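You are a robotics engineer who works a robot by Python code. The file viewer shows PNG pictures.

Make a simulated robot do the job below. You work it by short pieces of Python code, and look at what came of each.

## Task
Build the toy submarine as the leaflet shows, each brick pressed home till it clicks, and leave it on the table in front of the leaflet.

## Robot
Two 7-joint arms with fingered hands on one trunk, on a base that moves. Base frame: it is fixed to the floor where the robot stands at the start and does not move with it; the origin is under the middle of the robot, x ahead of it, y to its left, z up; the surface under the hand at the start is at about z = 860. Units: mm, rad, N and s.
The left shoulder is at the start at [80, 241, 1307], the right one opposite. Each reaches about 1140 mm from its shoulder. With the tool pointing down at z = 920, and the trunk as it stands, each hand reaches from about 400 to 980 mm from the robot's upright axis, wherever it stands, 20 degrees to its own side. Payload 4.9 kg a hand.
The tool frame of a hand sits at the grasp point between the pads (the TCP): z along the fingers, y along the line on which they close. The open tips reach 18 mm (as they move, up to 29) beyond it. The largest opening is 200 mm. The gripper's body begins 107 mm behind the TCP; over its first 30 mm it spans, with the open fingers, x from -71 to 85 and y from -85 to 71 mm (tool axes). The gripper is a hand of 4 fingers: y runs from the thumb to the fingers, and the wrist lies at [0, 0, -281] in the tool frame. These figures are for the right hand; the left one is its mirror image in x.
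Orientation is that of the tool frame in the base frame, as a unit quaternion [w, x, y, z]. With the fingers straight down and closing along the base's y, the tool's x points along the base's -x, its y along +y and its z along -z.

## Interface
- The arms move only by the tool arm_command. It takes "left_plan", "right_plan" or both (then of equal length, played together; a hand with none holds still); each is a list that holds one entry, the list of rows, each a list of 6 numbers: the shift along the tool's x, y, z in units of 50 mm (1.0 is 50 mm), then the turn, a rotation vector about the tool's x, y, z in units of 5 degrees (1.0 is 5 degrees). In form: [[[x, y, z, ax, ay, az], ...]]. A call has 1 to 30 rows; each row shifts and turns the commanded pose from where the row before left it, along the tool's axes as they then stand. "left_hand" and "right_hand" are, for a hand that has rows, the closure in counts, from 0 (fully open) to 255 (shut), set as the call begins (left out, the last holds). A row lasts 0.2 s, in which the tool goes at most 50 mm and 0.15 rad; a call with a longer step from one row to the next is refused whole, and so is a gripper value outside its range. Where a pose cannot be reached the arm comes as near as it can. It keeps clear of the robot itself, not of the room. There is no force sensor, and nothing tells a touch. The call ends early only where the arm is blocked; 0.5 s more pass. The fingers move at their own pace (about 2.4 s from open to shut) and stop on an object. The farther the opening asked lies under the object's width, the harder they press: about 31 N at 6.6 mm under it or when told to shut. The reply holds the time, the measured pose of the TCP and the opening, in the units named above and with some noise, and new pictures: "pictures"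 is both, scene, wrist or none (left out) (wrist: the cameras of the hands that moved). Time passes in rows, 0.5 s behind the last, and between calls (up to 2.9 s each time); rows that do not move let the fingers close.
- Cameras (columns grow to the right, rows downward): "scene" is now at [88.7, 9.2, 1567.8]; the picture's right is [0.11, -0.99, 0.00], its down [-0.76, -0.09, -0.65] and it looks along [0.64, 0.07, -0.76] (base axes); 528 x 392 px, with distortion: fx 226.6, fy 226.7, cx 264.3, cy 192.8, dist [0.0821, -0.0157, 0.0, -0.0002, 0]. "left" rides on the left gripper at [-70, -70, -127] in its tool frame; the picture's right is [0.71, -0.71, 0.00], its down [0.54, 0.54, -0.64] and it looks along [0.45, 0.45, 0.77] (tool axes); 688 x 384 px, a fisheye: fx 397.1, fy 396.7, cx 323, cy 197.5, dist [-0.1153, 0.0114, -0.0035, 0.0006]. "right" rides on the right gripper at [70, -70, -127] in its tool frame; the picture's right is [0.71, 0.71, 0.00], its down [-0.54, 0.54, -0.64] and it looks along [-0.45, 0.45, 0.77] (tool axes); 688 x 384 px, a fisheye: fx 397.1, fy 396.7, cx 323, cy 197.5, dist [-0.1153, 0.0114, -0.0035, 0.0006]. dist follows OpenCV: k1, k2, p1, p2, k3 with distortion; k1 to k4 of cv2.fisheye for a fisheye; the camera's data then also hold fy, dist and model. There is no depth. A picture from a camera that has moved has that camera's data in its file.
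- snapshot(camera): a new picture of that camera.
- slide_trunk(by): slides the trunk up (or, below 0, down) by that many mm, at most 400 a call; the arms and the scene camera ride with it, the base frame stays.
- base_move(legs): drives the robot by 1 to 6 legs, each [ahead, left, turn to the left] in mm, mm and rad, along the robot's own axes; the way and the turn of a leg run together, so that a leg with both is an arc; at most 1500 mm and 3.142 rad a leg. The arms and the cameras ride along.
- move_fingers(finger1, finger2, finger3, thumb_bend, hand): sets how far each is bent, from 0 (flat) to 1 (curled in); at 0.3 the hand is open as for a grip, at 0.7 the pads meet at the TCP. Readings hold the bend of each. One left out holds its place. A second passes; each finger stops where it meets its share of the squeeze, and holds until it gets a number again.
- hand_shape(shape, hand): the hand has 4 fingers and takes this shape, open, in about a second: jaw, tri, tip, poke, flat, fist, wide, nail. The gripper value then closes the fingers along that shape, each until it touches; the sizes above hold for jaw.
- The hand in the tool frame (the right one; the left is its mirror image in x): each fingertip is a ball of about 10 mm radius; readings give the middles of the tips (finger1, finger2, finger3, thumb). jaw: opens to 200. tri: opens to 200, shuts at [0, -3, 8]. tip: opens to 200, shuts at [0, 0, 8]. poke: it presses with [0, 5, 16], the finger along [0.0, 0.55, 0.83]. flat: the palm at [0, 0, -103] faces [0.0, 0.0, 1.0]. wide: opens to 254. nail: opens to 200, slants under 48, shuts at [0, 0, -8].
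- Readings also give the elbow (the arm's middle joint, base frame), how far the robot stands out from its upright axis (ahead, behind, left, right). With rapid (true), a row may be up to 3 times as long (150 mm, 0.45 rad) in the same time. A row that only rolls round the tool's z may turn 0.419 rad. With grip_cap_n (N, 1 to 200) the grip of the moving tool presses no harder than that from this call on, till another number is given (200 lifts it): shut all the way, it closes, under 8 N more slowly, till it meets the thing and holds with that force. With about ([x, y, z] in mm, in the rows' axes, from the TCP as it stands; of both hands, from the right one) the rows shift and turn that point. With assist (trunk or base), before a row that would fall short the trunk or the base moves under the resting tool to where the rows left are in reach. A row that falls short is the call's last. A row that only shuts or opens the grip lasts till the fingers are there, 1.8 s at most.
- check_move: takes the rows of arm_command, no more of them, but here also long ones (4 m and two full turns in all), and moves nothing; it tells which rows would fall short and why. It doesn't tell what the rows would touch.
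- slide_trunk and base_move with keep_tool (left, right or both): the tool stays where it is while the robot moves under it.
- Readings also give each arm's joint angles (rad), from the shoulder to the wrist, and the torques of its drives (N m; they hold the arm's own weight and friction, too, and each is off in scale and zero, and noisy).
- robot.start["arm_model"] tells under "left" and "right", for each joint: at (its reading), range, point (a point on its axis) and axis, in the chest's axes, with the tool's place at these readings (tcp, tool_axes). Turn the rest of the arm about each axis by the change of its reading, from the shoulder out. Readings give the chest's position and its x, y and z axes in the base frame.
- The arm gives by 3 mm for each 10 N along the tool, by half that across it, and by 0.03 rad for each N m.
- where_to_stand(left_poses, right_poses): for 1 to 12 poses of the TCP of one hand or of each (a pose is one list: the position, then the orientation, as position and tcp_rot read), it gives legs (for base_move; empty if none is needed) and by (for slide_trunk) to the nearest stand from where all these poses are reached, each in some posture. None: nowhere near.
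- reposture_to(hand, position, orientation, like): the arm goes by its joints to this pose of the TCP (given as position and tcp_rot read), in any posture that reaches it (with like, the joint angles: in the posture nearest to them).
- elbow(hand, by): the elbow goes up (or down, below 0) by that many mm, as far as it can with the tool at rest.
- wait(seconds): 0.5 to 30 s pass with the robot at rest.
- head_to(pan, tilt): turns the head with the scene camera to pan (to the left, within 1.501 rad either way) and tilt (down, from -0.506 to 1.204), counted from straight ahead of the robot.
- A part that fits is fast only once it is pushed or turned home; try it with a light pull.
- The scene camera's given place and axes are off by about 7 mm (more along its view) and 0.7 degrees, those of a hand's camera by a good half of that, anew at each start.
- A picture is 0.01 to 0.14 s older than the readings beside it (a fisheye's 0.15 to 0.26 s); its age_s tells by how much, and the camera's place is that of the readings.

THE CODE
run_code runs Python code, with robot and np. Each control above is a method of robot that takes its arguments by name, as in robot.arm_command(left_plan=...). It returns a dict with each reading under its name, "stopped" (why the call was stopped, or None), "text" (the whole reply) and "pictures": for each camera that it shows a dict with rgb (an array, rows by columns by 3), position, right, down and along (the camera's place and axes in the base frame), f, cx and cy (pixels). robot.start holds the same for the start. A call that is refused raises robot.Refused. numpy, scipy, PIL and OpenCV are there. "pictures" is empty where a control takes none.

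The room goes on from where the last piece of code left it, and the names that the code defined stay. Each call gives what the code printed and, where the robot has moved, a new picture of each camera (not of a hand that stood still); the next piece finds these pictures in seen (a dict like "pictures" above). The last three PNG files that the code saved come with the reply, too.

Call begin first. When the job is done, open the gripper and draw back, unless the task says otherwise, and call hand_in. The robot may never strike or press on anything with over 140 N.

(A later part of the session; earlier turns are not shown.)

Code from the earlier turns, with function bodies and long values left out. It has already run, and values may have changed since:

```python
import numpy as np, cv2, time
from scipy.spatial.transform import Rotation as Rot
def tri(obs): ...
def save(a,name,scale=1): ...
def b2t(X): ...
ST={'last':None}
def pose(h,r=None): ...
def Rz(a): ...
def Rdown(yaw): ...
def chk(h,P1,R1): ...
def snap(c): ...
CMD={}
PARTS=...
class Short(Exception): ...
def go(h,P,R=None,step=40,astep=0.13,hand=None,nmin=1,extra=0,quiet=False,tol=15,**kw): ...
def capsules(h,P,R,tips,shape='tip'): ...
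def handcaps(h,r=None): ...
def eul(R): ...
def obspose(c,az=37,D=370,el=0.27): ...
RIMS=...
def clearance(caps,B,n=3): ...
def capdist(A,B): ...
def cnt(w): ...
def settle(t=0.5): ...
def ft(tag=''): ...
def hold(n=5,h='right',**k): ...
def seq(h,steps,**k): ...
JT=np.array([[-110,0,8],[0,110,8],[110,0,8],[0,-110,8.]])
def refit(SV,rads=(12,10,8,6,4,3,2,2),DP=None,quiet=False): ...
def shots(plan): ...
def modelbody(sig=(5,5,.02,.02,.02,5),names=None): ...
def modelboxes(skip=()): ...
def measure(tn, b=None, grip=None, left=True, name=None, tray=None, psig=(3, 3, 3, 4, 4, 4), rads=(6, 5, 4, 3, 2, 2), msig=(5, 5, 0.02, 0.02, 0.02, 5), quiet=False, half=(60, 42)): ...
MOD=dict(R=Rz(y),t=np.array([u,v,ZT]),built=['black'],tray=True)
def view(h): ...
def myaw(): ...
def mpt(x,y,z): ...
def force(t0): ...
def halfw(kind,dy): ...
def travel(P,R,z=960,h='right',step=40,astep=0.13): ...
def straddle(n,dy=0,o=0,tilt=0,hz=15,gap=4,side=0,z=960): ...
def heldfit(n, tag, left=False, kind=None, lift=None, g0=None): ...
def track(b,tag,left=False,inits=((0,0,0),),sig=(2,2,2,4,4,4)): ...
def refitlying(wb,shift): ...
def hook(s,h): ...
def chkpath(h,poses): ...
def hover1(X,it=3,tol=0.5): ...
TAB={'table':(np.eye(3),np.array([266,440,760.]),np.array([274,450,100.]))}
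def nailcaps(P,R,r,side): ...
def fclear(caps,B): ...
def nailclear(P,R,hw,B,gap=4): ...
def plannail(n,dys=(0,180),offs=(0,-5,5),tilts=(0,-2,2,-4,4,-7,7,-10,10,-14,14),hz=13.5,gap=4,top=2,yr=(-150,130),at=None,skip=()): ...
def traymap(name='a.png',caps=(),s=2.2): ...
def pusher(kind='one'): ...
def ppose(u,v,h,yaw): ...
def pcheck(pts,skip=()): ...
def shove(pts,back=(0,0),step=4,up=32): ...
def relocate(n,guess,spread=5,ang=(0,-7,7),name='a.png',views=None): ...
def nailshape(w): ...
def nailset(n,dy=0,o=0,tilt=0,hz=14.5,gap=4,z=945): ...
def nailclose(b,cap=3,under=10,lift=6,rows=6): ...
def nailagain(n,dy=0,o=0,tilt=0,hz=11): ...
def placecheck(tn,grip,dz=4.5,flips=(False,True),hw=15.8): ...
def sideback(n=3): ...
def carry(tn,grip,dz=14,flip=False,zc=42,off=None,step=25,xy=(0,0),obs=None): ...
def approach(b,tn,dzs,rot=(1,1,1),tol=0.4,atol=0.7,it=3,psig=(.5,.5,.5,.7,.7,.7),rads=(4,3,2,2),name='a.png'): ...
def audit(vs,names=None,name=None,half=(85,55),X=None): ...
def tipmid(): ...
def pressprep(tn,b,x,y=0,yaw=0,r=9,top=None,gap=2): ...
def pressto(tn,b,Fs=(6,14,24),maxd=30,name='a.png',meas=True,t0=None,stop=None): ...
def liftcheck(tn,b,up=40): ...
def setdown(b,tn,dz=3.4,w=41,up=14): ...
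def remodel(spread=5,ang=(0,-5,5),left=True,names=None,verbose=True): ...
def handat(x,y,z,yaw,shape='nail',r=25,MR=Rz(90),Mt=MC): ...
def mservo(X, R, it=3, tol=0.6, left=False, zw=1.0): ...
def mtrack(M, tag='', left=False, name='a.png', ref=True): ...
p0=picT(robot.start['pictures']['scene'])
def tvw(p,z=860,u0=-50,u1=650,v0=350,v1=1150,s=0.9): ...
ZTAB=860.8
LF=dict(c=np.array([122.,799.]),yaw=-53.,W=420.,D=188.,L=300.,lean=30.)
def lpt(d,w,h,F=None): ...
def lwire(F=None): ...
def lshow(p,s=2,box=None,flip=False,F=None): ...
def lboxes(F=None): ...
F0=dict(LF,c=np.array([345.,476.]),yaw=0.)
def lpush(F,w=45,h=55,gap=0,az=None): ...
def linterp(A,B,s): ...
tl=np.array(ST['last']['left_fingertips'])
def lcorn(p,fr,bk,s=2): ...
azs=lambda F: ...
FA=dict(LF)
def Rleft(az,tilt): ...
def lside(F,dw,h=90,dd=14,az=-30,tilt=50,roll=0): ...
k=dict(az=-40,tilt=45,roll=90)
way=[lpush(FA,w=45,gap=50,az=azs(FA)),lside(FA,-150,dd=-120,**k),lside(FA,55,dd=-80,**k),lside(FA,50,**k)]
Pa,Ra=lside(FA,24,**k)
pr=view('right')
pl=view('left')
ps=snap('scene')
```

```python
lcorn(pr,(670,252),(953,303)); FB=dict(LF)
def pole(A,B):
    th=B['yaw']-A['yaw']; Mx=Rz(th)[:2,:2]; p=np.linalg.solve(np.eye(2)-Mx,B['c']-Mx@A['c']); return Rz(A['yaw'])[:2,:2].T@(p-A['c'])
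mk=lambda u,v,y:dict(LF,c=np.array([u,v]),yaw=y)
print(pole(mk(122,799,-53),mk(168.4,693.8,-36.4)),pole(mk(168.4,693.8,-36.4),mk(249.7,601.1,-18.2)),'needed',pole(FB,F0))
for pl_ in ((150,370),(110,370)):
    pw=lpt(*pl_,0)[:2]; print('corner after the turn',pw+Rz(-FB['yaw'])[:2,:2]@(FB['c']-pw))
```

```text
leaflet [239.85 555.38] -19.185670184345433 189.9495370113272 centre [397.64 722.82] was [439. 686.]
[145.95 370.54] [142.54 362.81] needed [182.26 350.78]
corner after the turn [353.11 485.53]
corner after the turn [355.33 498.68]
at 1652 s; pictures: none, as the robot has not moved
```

```python
go('left',CMD['left'][0]+[-5,-9,0],step=4,quiet=True); FB['c']=FB['c']+[-4,-9]; LF.update(FB)
k=dict(az=-40,tilt=45,roll=90)
go('left',*lside(FB,55,**k),step=8,quiet=True); go('left',*lside(FB,55,dd=-100,**k),step=15,quiet=True)
def lfront(F,w,gap,h=55,az=-20,tilt=45,roll=90):
    R=Rleft(az,tilt)@Rz(roll); return lpt(h*np.tan(np.radians(30))-1.7-16-gap,w,h,F)-R@[0,0,9],R
way=[lfront(FB,200,90,h=90),lfront(FB,65,20)]+[lfront(linterp(FB,F0,s),60-15*s,1,az=-20+10*s) for s in np.linspace(0,1,6)]
print(chkpath('left',way))
for P,R in way[:3]: print(P,clearance(capsules('left',P,R,tl),{**modelboxes(),**TAB,**lboxes()},2),P+R@[-70,-70,-127])
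print(clearance(capsules('left',*way[-1],tl),{**modelboxes(),**TAB,**lboxes(F0)},2), capdist(capsules('left',*way[-1],tl),handcaps('right')))
```

```text
every row is in reach
[242.95 755.76 957.16] [(73.3, 'table', 'f2'), (77.8, 'leaflet', 'f3')] [ 192.83  879.35 1047.41]
[245.61 611.9  922.16] [(17.2, 'leaflet', 'f3'), (35.7, 'lbase', 'f2')] [ 195.49  735.49 1012.41]
[261.91 600.93 922.16] [(0.7, 'leaflet', 'f3'), (34.0, 'lbase', 'f2')] [ 211.8   724.52 1012.41]
[(-0.0, 'leaflet', 'th'), (34.0, 'lbase', 'f2')] 140.6030609686858
at 1656 s; pictures: scene, left
```

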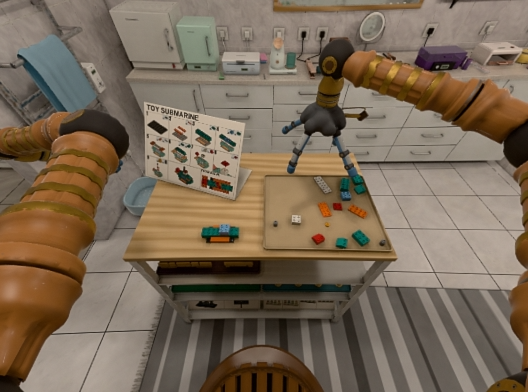

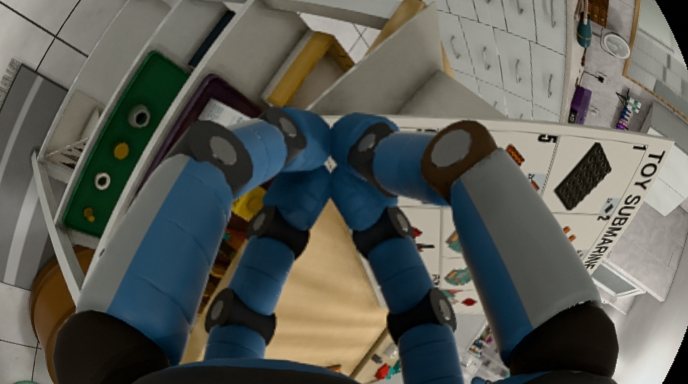

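```python
go('left',*way[0],step=25,quiet=True); go('left',*way[1],step=15,quiet=True)
for P,R in way[2:-1]: go('left',P,R,step=5,quiet=True)
P,R=lfront(linterp(FB,F0,.92),46,1,az=-11); go('left',P,R,step=4); settle()
pr=view('right'); ps=snap('scene')
save(lshow(pr,2,flip=True,F=F0),'a.png')
```

```text
left at [343.33 526.2  924.2 ] err [-0.17 -0.89  2.04] aerr [ 0.1  -0.12 -0.4 ] w 3.7
at 1670 s; pictures: scene, left, a.png
```

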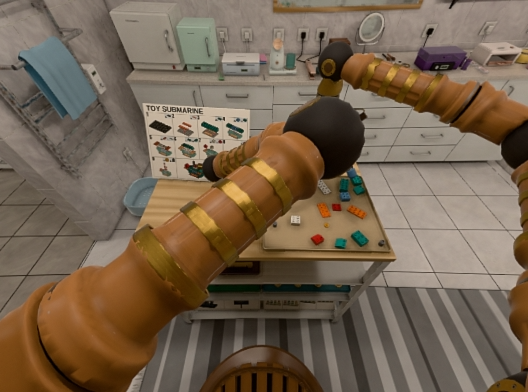

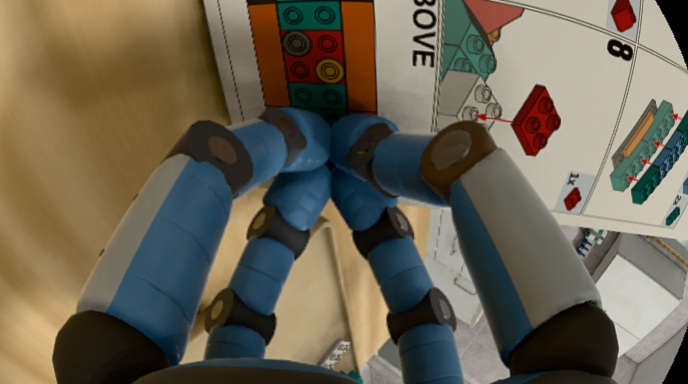

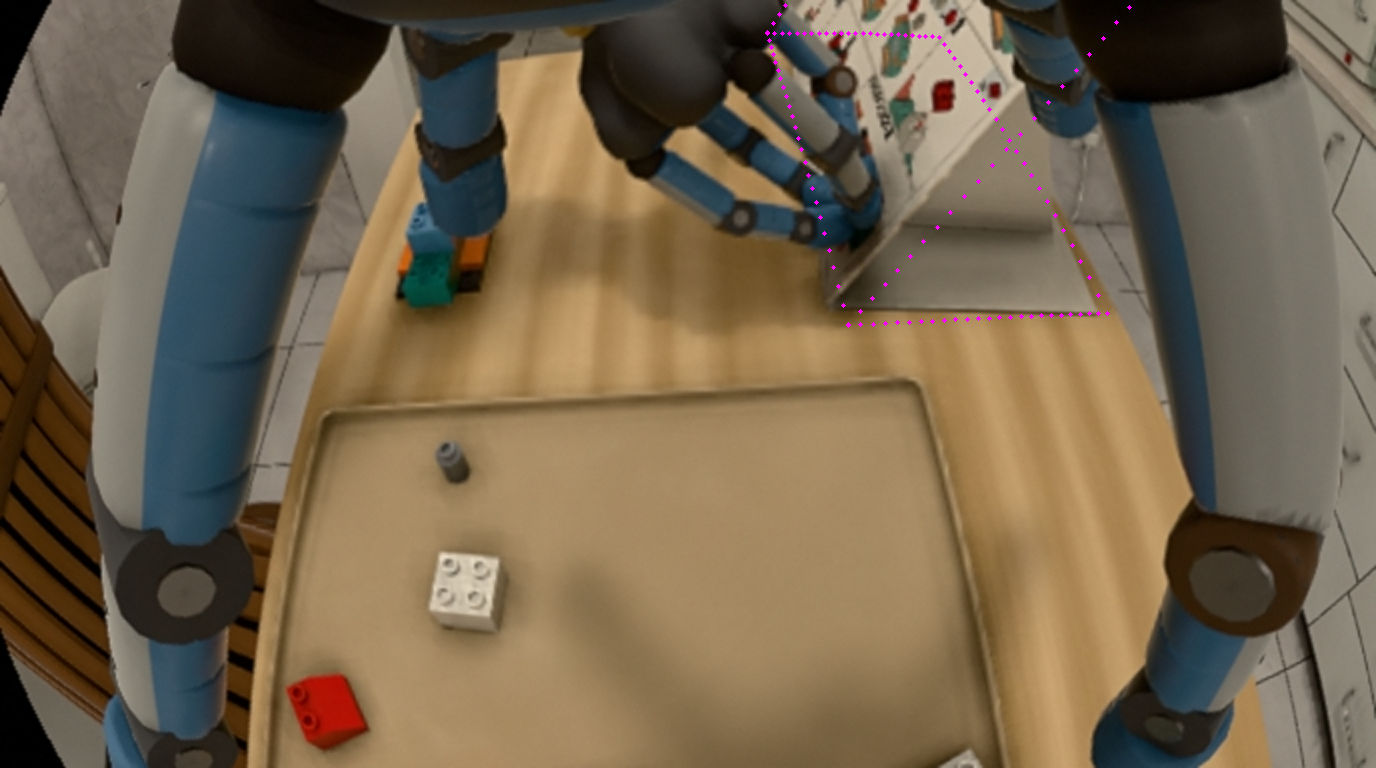

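```python
lcorn(pr,(828,306),(1100,314))
go('left',CMD['left'][0]+[11,-2,0],step=3,quiet=True)
go('left',CMD['left'][0]+[-50,0,10],step=10,quiet=True)
go('left',[170,720,1000],step=25); settle()
pr=view('right'); ps=snap('scene'); pl=view('left')
save(lshow(pr,2,flip=True,F=F0),'a.png'); save(lshow(pl,1.6,F=F0),'b.png'); print(ST['last']['left_joint angles'],b2t(ST['last']['left_elbow']))
```

```text
leaflet [335.55 493.17] -5.456011179162383 191.51827615361125 centre [449.09 693.28] was [439. 686.]
left at [ 171.62  718.89 1001.1 ] err [ 1.62 -1.11  1.1 ] aerr [ 0.1  -0.12 -0.4 ] w 3.7
[-0.735, 1.836, 2.082, 2.409, -0.611, -1.372, 1.784] [ -23.03  406.19 1409.3 ]
at 1676 s; pictures: scene, left, a.png, b.png
```

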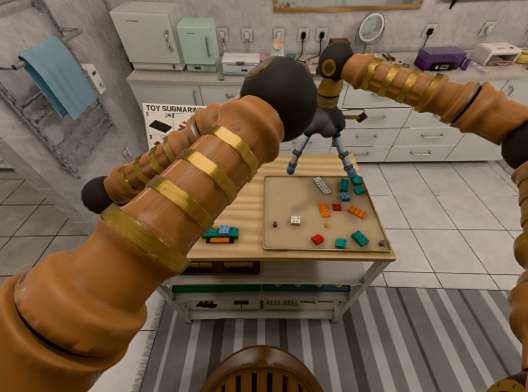

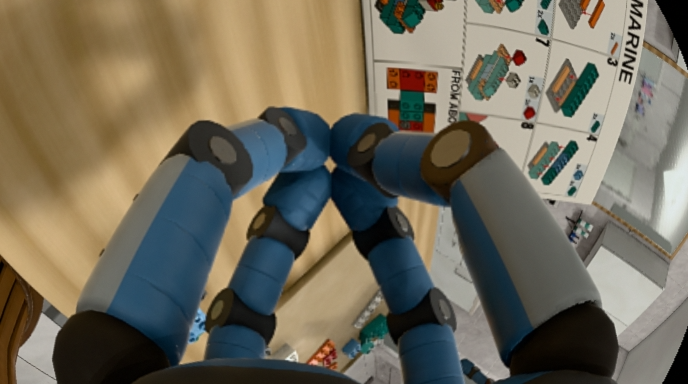

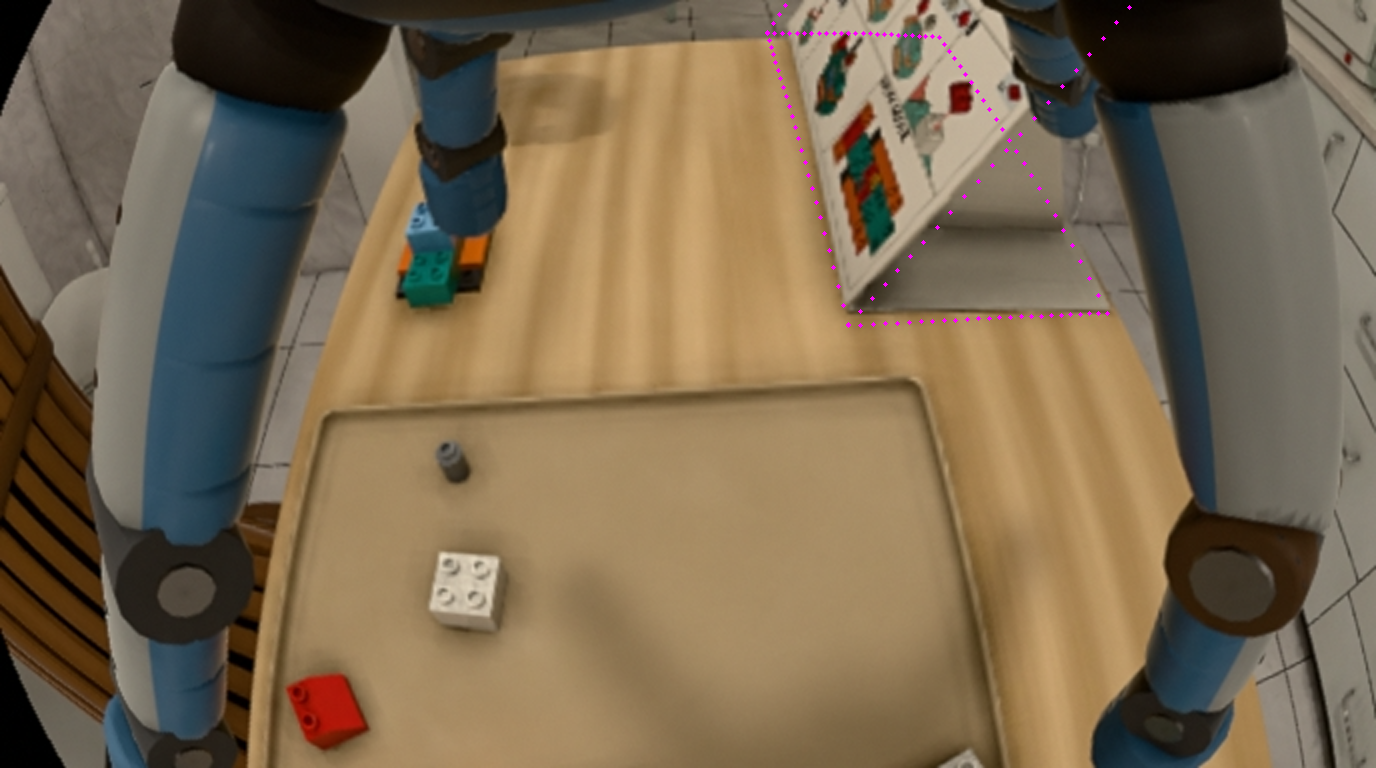

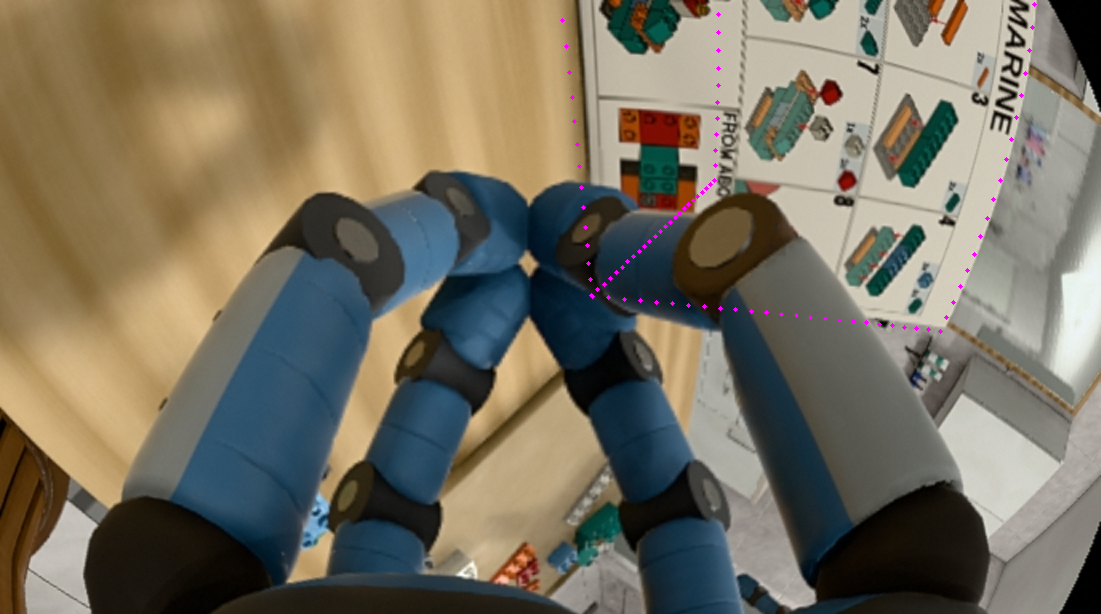

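```python
lcorn(pr,(845,309),(1110,312))
code=r'''
def allcaps(h,P,R,tips=None):
    sx=1 if h=='right' else -1; tips=np.array(ST['last'][h+'_fingertips']) if tips is None else tips
    return capsules(h,P,R,tips)+[(P+R@np.array([35*sx,-35,-190.]),P+R@np.array([75*sx,-75,-135.]),24.)]
def pathclear(h,P,R,B,tips=None,P0=None,R0=None):
    if P0 is None: P0,R0=CMD[h]
    rv=Rot.from_matrix(R0.T@R).as_rotvec(); n=int(max(1,np.linalg.norm(P-P0)/20,np.linalg.norm(rv)/.12))
    return min(clearance(allcaps(h,P0+(P-P0)*s,R0@Rot.from_rotvec(rv*s).as_matrix(),tips),B,1)[0] for s in np.arange(1,n+1)/n)
_go=globals().get('_go') or go
def go(h,P,R=None,*a,free=False,**k):
    P=np.array(P,float); P0,R0=CMD[h]; R1=R0 if R is None else R
    if not free and (np.linalg.norm(P-P0)>15 or np.linalg.norm(Rot.from_matrix(R0.T@R1).as_rotvec())>.08):
        c=pathclear(h,P,R1,lboxes())
        if c[0]<8: raise Short('leaflet in the way: %s'%(c,))
        o='left' if h=='right' else 'right'; Co=allcaps(o,*pose(o)); rv=Rot.from_matrix(R0.T@R1).as_rotvec(); n=int(max(1,np.linalg.norm(P-P0)/40,np.linalg.norm(rv)/.25))
        if min(np.linalg.norm(P0-CMD[o][0]),np.linalg.norm(P-CMD[o][0]),np.linalg.norm((P+P0)/2-CMD[o][0]))<480:
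            d=min(capdist(allcaps(h,P0+(P-P0)*s,R0@Rot.from_rotvec(rv*s).as_matrix()),Co) for s in np.arange(1,n+1)/n)
            if d<ST.get('mind',6): raise Short('other hand in the way: %.0f'%d)
    return _go(h,P,R,*a,**k)
'''
open('h33.py','w').write(code); exec(code)
RIMS['leaflet']=lboxes()['leaflet']
MC=np.array([175,660,ZTAB]); MR90=Rz(90)
RCs=[handat(x,0,z,yw,MR=MR90,Mt=MC) for x,z,yw in ((56,30,90),(56,75,90),(0,100,90),(0,150,90),(-80,55,90),(48,50,0))]
print(len(RCs[0]),RCs[0][2][1])
for az in (45,55,65):
    for D in (350,390):
        Po,Ro=obspose(MC+[0,0,45],az,D); C=allcaps('left',Po,Ro,JT)
        print(az,D,Po,[round(capdist(C,c)) for c in RCs],clearance(C,{**TAB,**lboxes()},2),chk('left',Po,Ro)[:150])
```

```text
leaflet [345.81 489.9 ] -4.019519616575969 190.3512944594193 centre [454.3  692.79] was [439. 686.]
14 [321.  716.  895.3]
45 350 [ 44.89 790.11 949.67] [10, 3, 6, 15, 89, 2] [(28.0, 'table', 'th'), (239.5, 'leaflet', 'f3')] every row is in reach
left fingertips at the last pose, as now bent (base frame): [[781.0, 521.0, 939.0], [788.0, 508.0, 949.0], [804.0, 515.0, 950.0]
45 390 [ 17.59 817.41 960.1 ] [50, 30, 42, 37, 125, 38] [(44.1, 'table', 'th'), (270.0, 'leaflet', 'f3')] every row is in reach
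left fingertips at the last pose, as now bent (base frame): [[765.0, 556.0, 949.0], [772.0, 543.0, 959.0], [788.0, 551.0, 961.0]
55 350 [ 69.46 810.72 949.67] [0, -14, 27, 37, 109, -18] [(30.4, 'table', 'th'), (218.8, 'leaflet', 'f3')] every row is in reach
left fingertips at the last pose, as now bent (base frame): [[811.0, 533.0, 939.0], [815.0, 519.0, 949.0], [833.0, 524.0, 950.0]
55 390 [ 47.31 842.36 960.1 ] [39, 25, 64, 61, 147, 19] [(54.2, 'table', 'f1'), (245.1, 'leaflet', 'f3')] every row is in reach
left fingertips at the last pose, as now bent (base frame): [[802.0, 571.0, 949.0], [806.0, 557.0, 959.0], [823.0, 561.0, 960.0]
65 350 [ 97.24 826.76 949.67] [7, -3, 44, 59, 120, -3] [(28.0, 'table', 'f1'), (197.8, 'leaflet', 'f3')] every row is in reach
left fingertips at the last pose, as now bent (base frame): [[843.0, 540.0, 939.0], [845.0, 526.0, 949.0], [862.0, 527.0, 950.0]
65 390 [ 80.92 861.76 960.1 ] [35, 20, 73, 86, 155, 14] [(38.9, 'table', 'f1'), (219.2, 'leaflet', 'f3')] every row is in reach
left fingertips at the last pose, as now bent (base frame): [[840.0, 579.0, 949.0], [842.0, 564.0, 959.0], [860.0, 565.0, 960.0]
at 1676 s; pictures: scene
```

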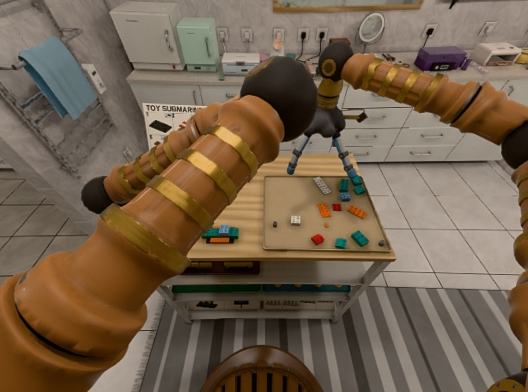

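```python
Po,Ro=obspose(MC+[0,0,45],47,390)
go('left',Po+[0,0,25],Ro,step=25,hand=0); go('left',Po,Ro,step=15); print(ST['last']['left_joint angles'],b2t(ST['last']['left_elbow']))
hold(10,hand=cnt(39.6),grip_cap_n=200); ft()
R=Rdown(myaw()); t=np.array(ST['last']['right_fingertips']); c=(t[1]+t[3])/2
Xg=np.array([-9,0,25.6+11.])-(R@c)@MOD['R']
go('right',mpt(*(Xg+[0,0,80])),R,quiet=True); go('right',mpt(*(Xg+[0,0,40])),R,quiet=True); settle(); measure(None,left=False)
mservo(Xg+[0,0,26],R,it=2,tol=.7,zw=.3); mservo(Xg,R,it=3)
measure(None,left=True,name='a.png',half=(90,60))
```

```text
left at [ 23.71 821.88 987.  ] err [ 0.54 -0.93  1.9 ] aerr [-0.07 -0.2   0.09] w 192.6
left at [ 24.39 822.35 961.3 ] err [ 1.21 -0.46  1.2 ] aerr [ 0.03  0.02 -0.05] w 199.1
[-0.216, 1.812, 2.073, 2.328, -1.276, -1.632, 2.56] [  69.94  613.73 1395.1 ]
 1684.5 nail 39.8 [0.0, 0.67, 0.0, 0.57] [[145.7, -0.4, -12.9], [0.4, 30.2, -8.3], [-145.6, -0.2, -14.4], [0.4, -29.7, -7.7]]
model moved [-0.07  0.5  -0.02] hand [ 79.09 575.29 929.86]
model moved [ 0.27 -0.36 -0.04] hand [ 79.01 575.28 929.6 ]
model moved [-0.51 -0.51  0.05] hand [ 79.87 569.31 915.3 ]
tcp in model [-9.33 -0.41 54.5 ] [1.35, 21.31, 17.55, 0.44]
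model moved [-0.07  0.02  0.01] hand [ 79.87 569.3  915.41]
model moved [1.06 1.6  0.09] hand [ 79.73 571.77 889.24]
model moved [-0.85 -1.17  0.1 ] hand [ 79.68 570.04 889.74]
tcp in model [-9.05 -0.04 28.95] [1.34, 21.29, 17.21, 1.04]
model moved [-0.32  0.14  0.  ] hand [ 79.38 570.16 889.78]
at 1694 s; pictures: scene, right, left, a.png
```

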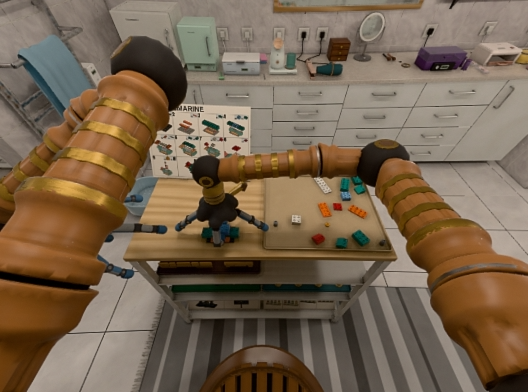

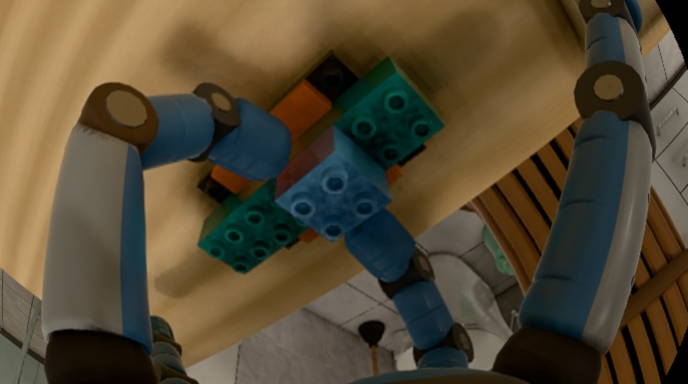

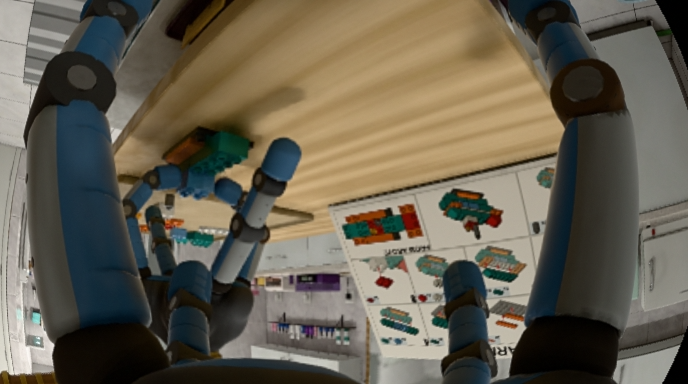

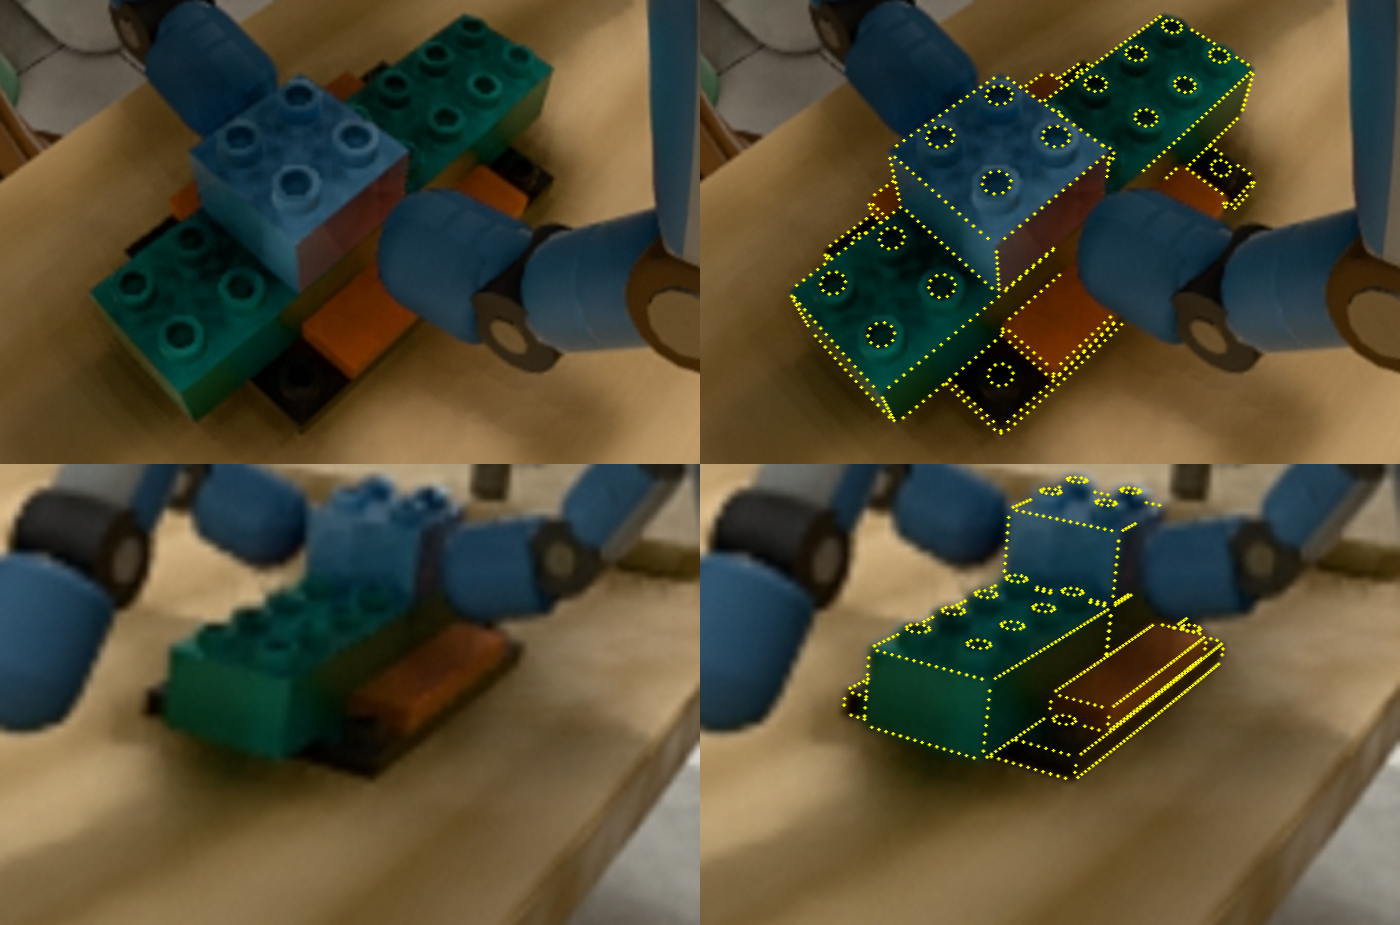

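```python
M=mtrack(modelbody(),'open',ref=False,name=None)
hold(6,hand=cnt(31.6-12),grip_cap_n=5); M=mtrack(M,'pinch',ref=False,name=None)
seq('right',[[0,0,3]]*4); M=mtrack(M,'up',ref=False,name=None)
assert M.t[2]>ZTAB+7
go('right',CMD['right'][0]+np.r_[MC[:2]-M.t[:2],0],Rdown(90),step=10,quiet=True); settle(); M=mtrack(M,'there',ref=False,name=None)
go('right',CMD['right'][0]-[0,0,M.t[2]-ZTAB-3],step=3,quiet=True); settle(); M=mtrack(M,'low',ref=False,name=None)
t0=np.array(ST['last']['right_joint torques'])
for i in range(6):
    go('right',CMD['right'][0]-[0,0,1],quiet=True); M=mtrack(M,'dn F %.1f'%force(t0),ref=False,name=None)
    if force(t0)>2.5 or (abs(eul(M.R)[1])<0.6 and M.t[2]<ZTAB+1.2): break
hold(4,hand=cnt(43),grip_cap_n=200); M=mtrack(M,'open',ref=False,name=None)
seq('right',[[0,0,4],[0,0,10],[0,0,15]]); settle(); M=mtrack(M,'up',ref=False,left=True)
MOD['t']=np.array([M.t[0],M.t[1],ZTAB]); MOD['R']=Rz(eul(M.R)[2])
```

```text
open score 32 [ 79.65 579.15 860.2 ] [-0.19 -0.06 89.8 ] in tool [-9.21  0.19 29.04] [21.29, 17.21] [[0.4, 30.2, -8.3], [0.4, -29.7, -7.7]]
pinch score 24 [ 80.42 579.1  860.54] [ 0.31 -0.07 89.9 ] in tool [-9.2  -0.67 28.5 ] [21.36, 17.63] [[-0.5, 23.1, -7.7], [0.4, -24.0, -8.2]]
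up score 24 [ 79.91 580.18 873.38] [ 0.58  1.08 89.84] in tool [-8.43 -0.59 28.69] [21.06, 17.74] [[-0.5, 23.1, -7.7], [0.4, -24.0, -8.2]]
there score 24 [176.13 659.75 871.87] [-1.69  1.12 90.31] in tool [-8.2  -1.56 28.65] [25.56, 16.75] [[-0.5, 23.1, -7.7], [0.3, -24.0, -7.8]]
low score 20 [175.72 659.57 865.38] [-0.03  1.17 90.33] in tool [-8.13 -0.95 29.13] [25.87, 16.81] [[-0.5, 23.1, -7.7], [0.7, -23.4, -8.3]]
dn F 1.1 score 20 [175.   658.68 864.11] [-0.03  1.2  90.34] in tool [-8.13 -0.93 29.14] [25.62, 16.48] [[-0.5, 23.1, -7.7], [0.7, -23.4, -8.3]]
dn F 0.5 score 20 [175.96 659.21 862.56] [ 0.02  1.11 90.32] in tool [-8.14 -0.93 29.15] [25.6, 16.66] [[-0.5, 23.1, -7.7], [0.7, -23.4, -8.3]]
dn F -1.0 score 22 [175.79 660.02 861.95] [-0.1   0.72 90.32] in tool [-8.46 -0.99 29.01] [26.18, 17.12] [[-0.5, 23.1, -7.7], [0.7, -23.4, -8.3]]
dn F 1.1 score 22 [177.   659.75 860.95] [-0.14  0.94 90.29] in tool [-8.31 -0.92 29.14] [25.26, 16.47] [[-0.5, 23.1, -7.7], [0.7, -23.4, -8.3]]
dn F 4.3 score 23 [175.   660.47 860.86] [-0.12  0.29 90.28] in tool [-8.74 -0.98 29.01] [24.24, 15.52] [[-0.5, 23.1, -7.7], [0.7, -23.4, -8.3]]
open score 26 [176.1  660.63 861.06] [-0.12  0.01 90.31] in tool [-8.9  -1.16 27.78] [25.54, 16.17] [[-0.9, 31.8, -6.6], [-0.6, -31.2, -7.5]]
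up score 90 [176.39 660.13 860.08] [-0.22  0.01 90.3 ] in tool [-10.1   -1.15  57.45] [25.44, 16.73] [[-0.9, 31.8, -6.6], [-0.6, -31.2, -7.5]]
at 1707 s; pictures: scene, right, a.png
```

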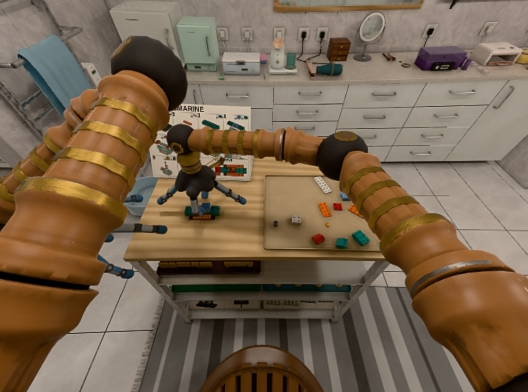

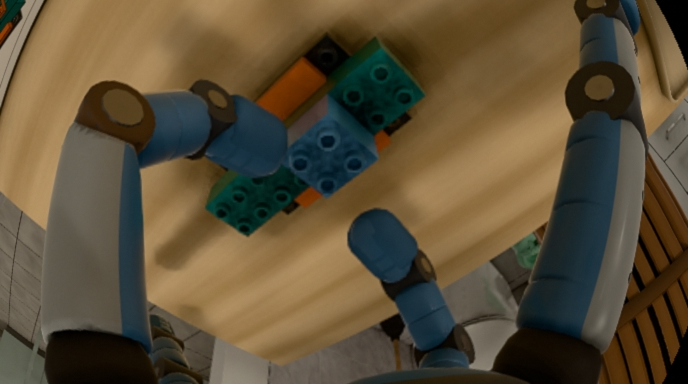

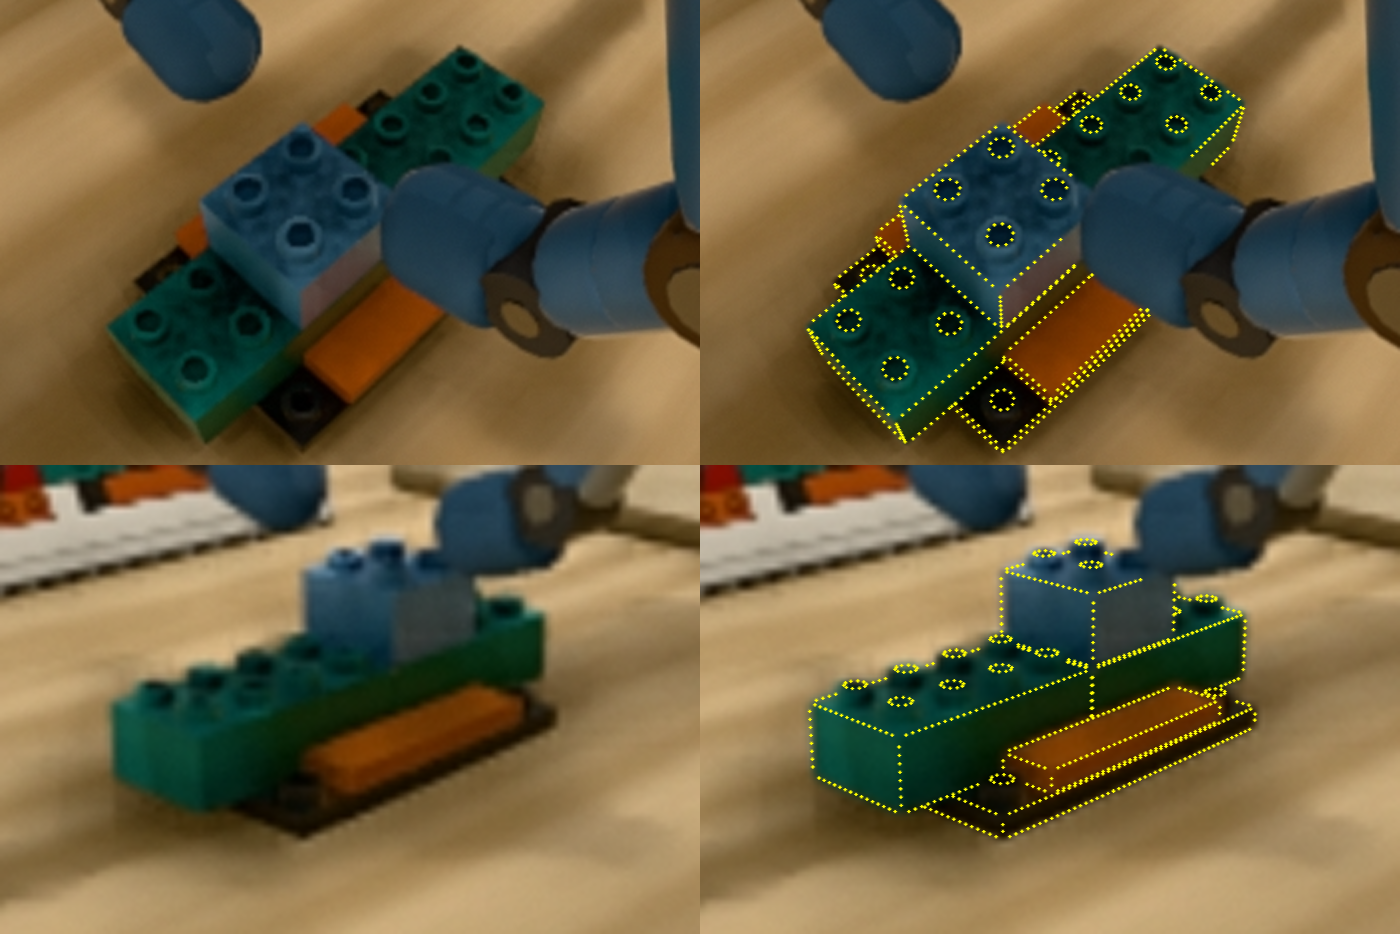

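```python
import copy
go('right',CMD['right'][0]+[0,0,45],quiet=True); go('right',[170,420,985],Rdown(45),quiet=True)
SV=shots([(150,260,985,0),(290,150,985,0),(130,110,985,0)])
DPs=refit(SV,rads=(6,4,3,2,2),quiet=True)
for n in ('blueB','t23A','t23B'):
    plannail(n,dys=(0,90,180,270) if n=='blueB' else (0,180),offs=(0,-4,4),hz=11,top=2)
plannail('blueB',dys=(90,),hz=11,at=[250,250,2],offs=(0,),top=1)
traymap('a.png')
```

```text
rplate [202.37 139.61  -4.18] [-1.35  0.05  0.63]
yellow [118.78 194.48   0.  ] [1.02 0.29 0.  ]
greyA [117.01 384.59   0.  ] [ 0.2  -0.68  0.  ]
t23A [61.08 93.4  29.91] [-1.26 -0.19 -0.66]
t23B [344.91  29.73   6.65] [-1.23  0.76  1.28]
blueB (-3.4, 0, 3, 4, 0, [(8.7, 't23A'), (15.7, 'wplate'), (-3.0, 'rimF'), (0.3, 'tslB')], (-5.0, 0.5))
blueB (-5.8, 0, 3, 4, 2, [(8.9, 't23A'), (15.4, 'wplate'), (-5.2, 'rimF'), (-0.0, 'tslB')], (-0.4, -4.1))
t23A (-1.7, 0, 30, -4, -14, [(42.9, 'rimN'), (0.1, 'tslA'), (20.5, 'orA'), (19.7, 'greyB')], (25.8, 27.1))
t23A (-2.1, 0, 30, -4, -10, [(44.3, 'rimN'), (-0.7, 'tslA'), (12.7, 'orA'), (20.9, 'greyB')], (28.5, 18.0))
t23B (-14.1, 0, 7, 4, 0, [(3.5, 'rimR'), (-13.7, 't24C'), (76.2, 'rimF'), (-7.5, 'rimR')], (-5.0, 0.5))
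t23B (-14.3, 0, 7, 4, 2, [(3.8, 'rimR'), (-13.7, 't24C'), (75.6, 'rimF'), (-7.5, 'rimR')], (-0.4, -4.1))
blueB (-1.5, 90, 92, 0, 0, [(19.3, 't24C'), (24.9, 'orA'), (16.6, 'rimL'), (48.9, 'wplate')], (-5.0, -5.0))
at 1718 s; pictures: scene, right, a.png
```

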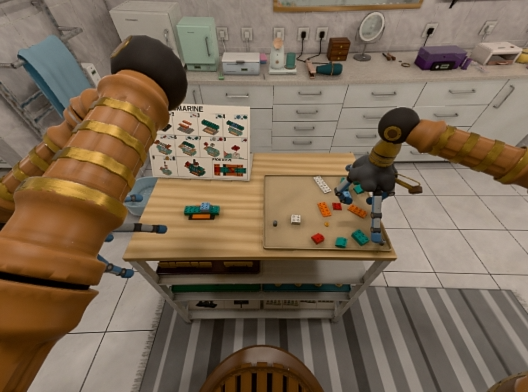

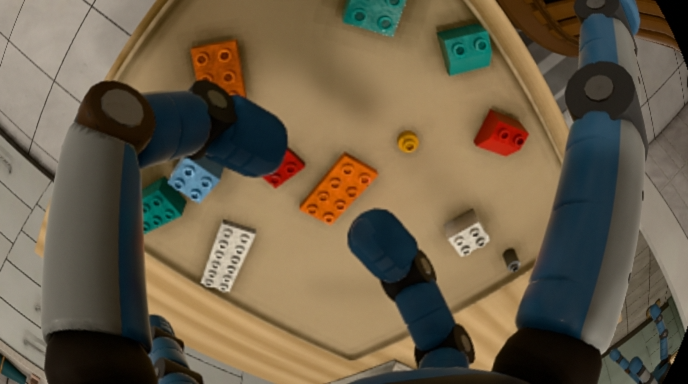

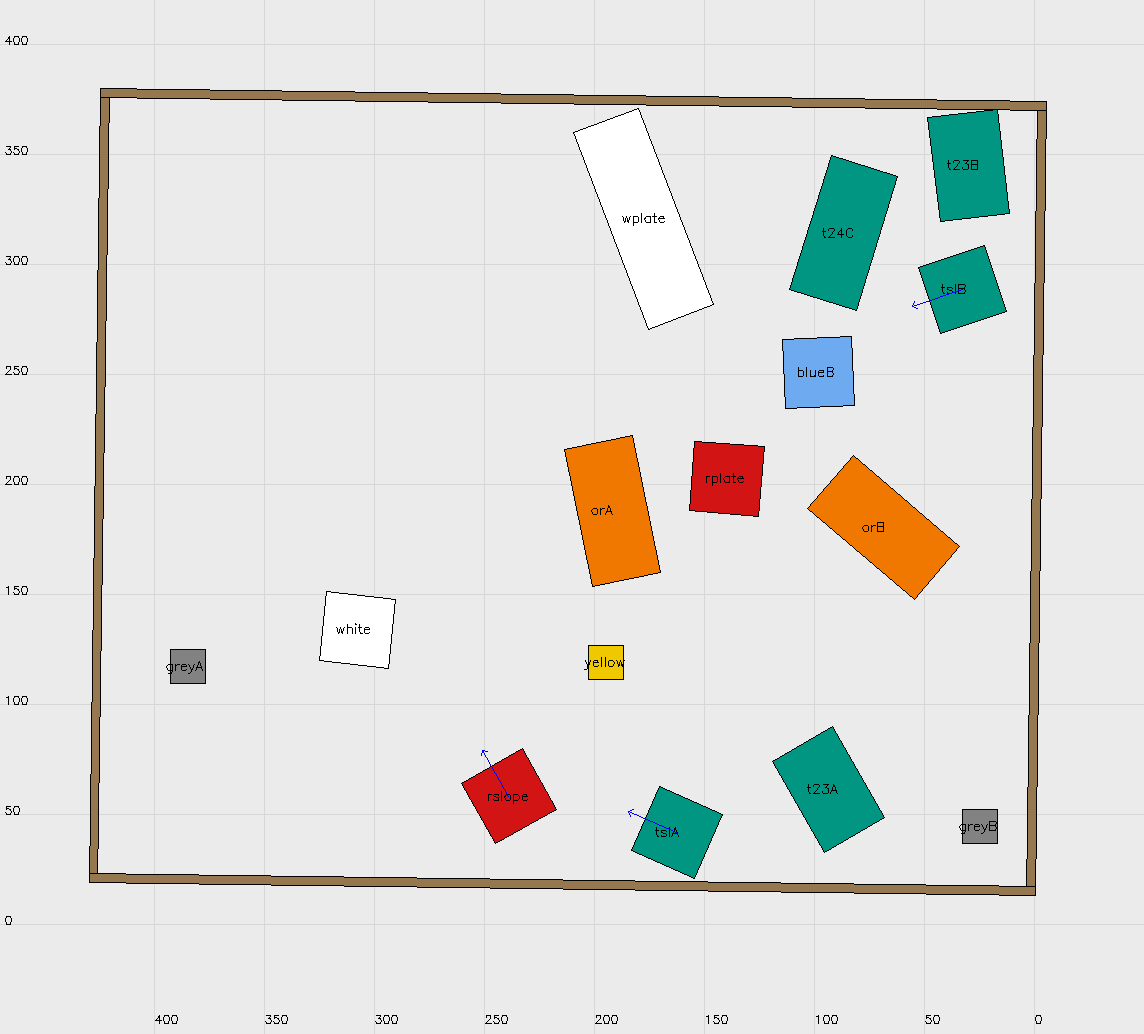

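```python
pusher(10)
k_,u,v,y=PARTS['blueB']; pts=[(u+1,v-16-10-5,17.5,90+y),(251,255-26,17.5,90)]
pcheck(pts,['blueB'])
```

```text
pusher [[152.3, -0.3, -19.1], [0.1, 11.0, 8.8], [-152.3, -0.6, -18.7], [-0.4, -10.4, 9.8]]
(np.float64(251.65941443626866), np.float64(67.03942454883408), 17.5, np.float64(92.52020496604335)) [(64.7, 'rimR'), (4.9, 'blueB'), (35.7, 'orA'), (4.5, 'blueB')] left 534
(251, 229, 17.5, 90) [(25.0, 't24C'), (18.4, 'orA'), (44.4, 'rimL'), (38.4, 'orA')] left 399
at 1722 s; pictures: scene, right
```

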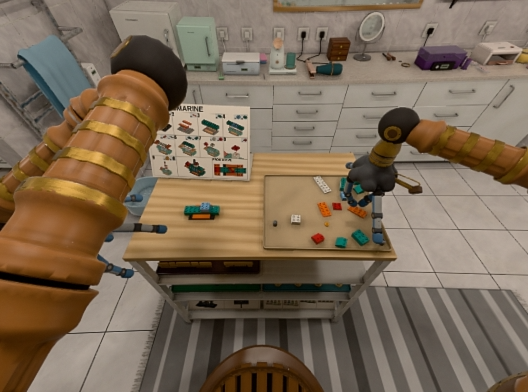

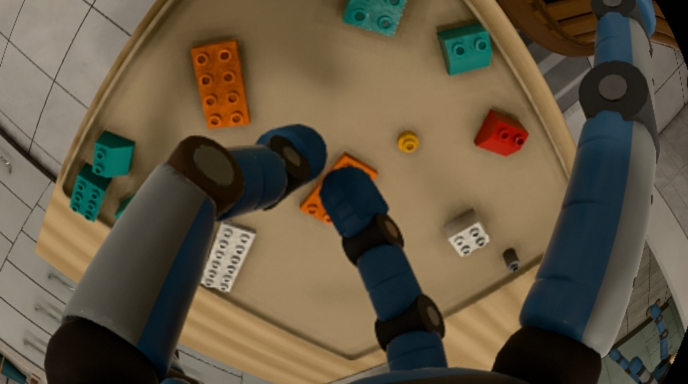

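```python
pts=[(u-.5,v-16-10-4,17.5,90+y),(248.5,100,17.5,90),(248,160,17.5,90),(250,255-26,17.5,90)]
pcheck([pts[0],(249.5,81,17.5,91)]+pts[1:],['blueB'])
shove(pts,back=(0,-2),step=5); relocate('blueB',(250,255,0))
```

```text
(np.float64(250.15941443626866), np.float64(68.03942454883408), 17.5, np.float64(92.52020496604335)) [(64.0, 'rimR'), (3.9, 'blueB'), (34.9, 'orA'), (3.4, 'blueB')] left 533
(249.5, 81, 17.5, 91) [(55.2, 'rimR'), (15.3, 'orB'), (40.5, 'orA'), (2.2, 't24C')] left 522
(248.5, 100, 17.5, 90) [(45.1, 'rimR'), (20.0, 'orB'), (48.7, 'orA'), (7.5, 't24C')] left 506
(248, 160, 17.5, 90) [(26.8, 'tslB'), (9.4, 'rplate'), (82.8, 'orA'), (6.7, 'wplate')] left 454
(250, 229, 17.5, 90) [(25.8, 't24C'), (17.7, 'orA'), (44.4, 'rimL'), (37.4, 'orA')] left 398
servo 1 true-P [ 1.3  -0.68  1.07] [1.16, 23.33, 17.54, -0.23] misfit {}
servo 1 true-P [-0.1 -0.1 -1.2] [1.12, 22.87, 17.69, -0.44] misfit {}
blueB score 4 [249.83 254.41  -0.57] misfit {}
at 1739 s; pictures: scene, right, a.png
```

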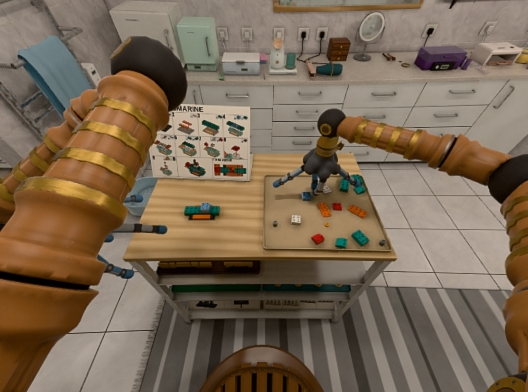

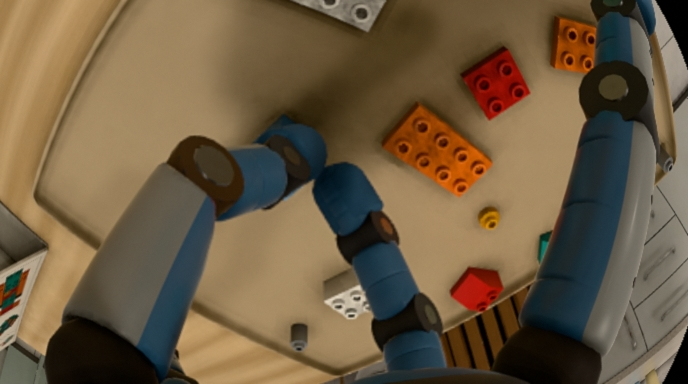

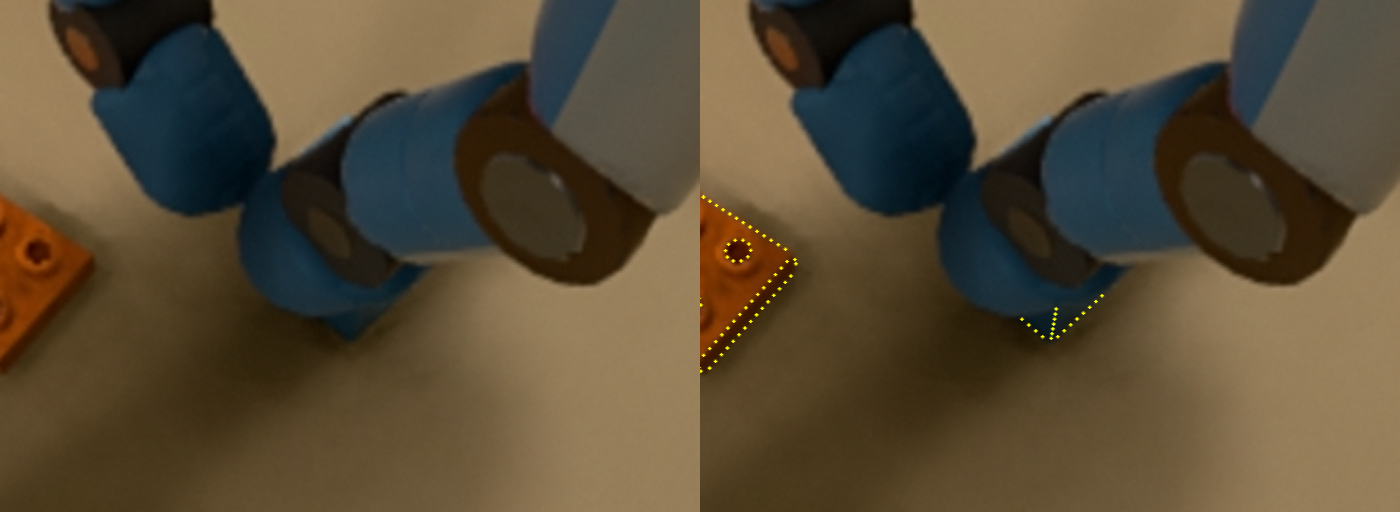

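```python
IM=[]
b=nailset('blueB',90,0,0,hz=11); b=nailclose(b,cap=3.5,under=12); seq('right',[[0,0,3]]); settle(1); b=track(b,'wait')
save(np.vstack([np.hstack(IM[i:i+2]) for i in (0,2)]),'a.png')
placecheck('blueF',b.grip,flips=(0,90,180,270))
```

```text
fit {('r0', 'blueB'): (82, 0.22), ('r0', 'tray'): (592, 0.22)}
blueB at [249.83 254.35 865.5 ] [-0.  -0.   0.1] moved [ 0.   -0.06  0.67] | hand -cmd [-0.59  3.61  0.87] dp [ 0.2   0.89 -0.78  0.04 -0.03 -0.03]
servo 1 true-P [1.01 0.5  0.78] [1.27, 22.83, 17.63, 0.18] misfit {}
servo 2 true-P [-0.41 -0.45 -0.23] [1.32, 22.59, 17.23, 0.52] misfit {}
open t 1754.4 sc 64 z -0.0 in tool [-0.39 -0.86  2.72] rot 0 tips [30.  -7.7] [-30.9  -8.6] ball h 10.8 J [22.59, 17.23]
pinch t 1756.6 sc 43 z -0.1 in tool [ 0.25 -0.4   6.96] rot [-0.16  0.34 -0.14] tips [21.8 -8.3] [-22.2  -7.9] ball h 15.0 J [19.27, 12.94]
 1756.6 nail 26.3 [0.16, 0.71, 0.17, 0.6] [[129.6, 0.7, -1.5], [0.2, 21.8, -8.3], [-129.7, 0.5, -0.5], [0.0, -22.2, -7.9]]
up t 1757.5 sc 41 z 0.4 in tool [ 0.38 -0.61  7.94] rot [ 0.16  0.41 -0.12] tips [21.8 -8.3] [-22.2  -7.9] ball h 16.4 J [22.7, 17.48]
wait t 1759.3 sc 40 z 4.2 in tool [ 0.31 -0.54  8.14] rot [ 0.39  0.36 -0.02] tips [21.8 -8.3] [-22.2  -7.9] ball h 20.4 J [22.56, 17.4]
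blueF 0 [   0.06   -0.31 -179.89] [[(28.6, 'table'), (-13.5, 'MblueR'), (30.0, 'table'), (5.7, 'MhullF')], [(37.8, 'table'), (-13.5, 'MblueR'), (39.3, 'table'), (5.7, 'MhullF')]]
blueF 90 [  0.06  -0.31 -89.89] [[(28.6, 'table'), (6.7, 'MblueR'), (30.0, 'table'), (6.5, 'MblueR')], [(37.8, 'table'), (11.0, 'MblueR'), (39.3, 'table'), (10.5, 'MblueR')]]
blueF 180 [ 0.06 -0.31  0.11] [[(28.6, 'table'), (5.7, 'MhullF'), (30.0, 'table'), (-13.5, 'MblueR')], [(37.8, 'table'), (5.7, 'MhullF'), (39.3, 'table'), (-13.5, 'MblueR')]]
blueF 270 [ 0.06 -0.31 90.11] [[(28.6, 'table'), (7.0, 'MhullF'), (30.0, 'table'), (6.6, 'MhullF')], [(37.8, 'table'), (11.3, 'MhullF'), (39.3, 'table'), (10.5, 'MhullF')]]
at 1759 s; pictures: scene, right, a.png
```

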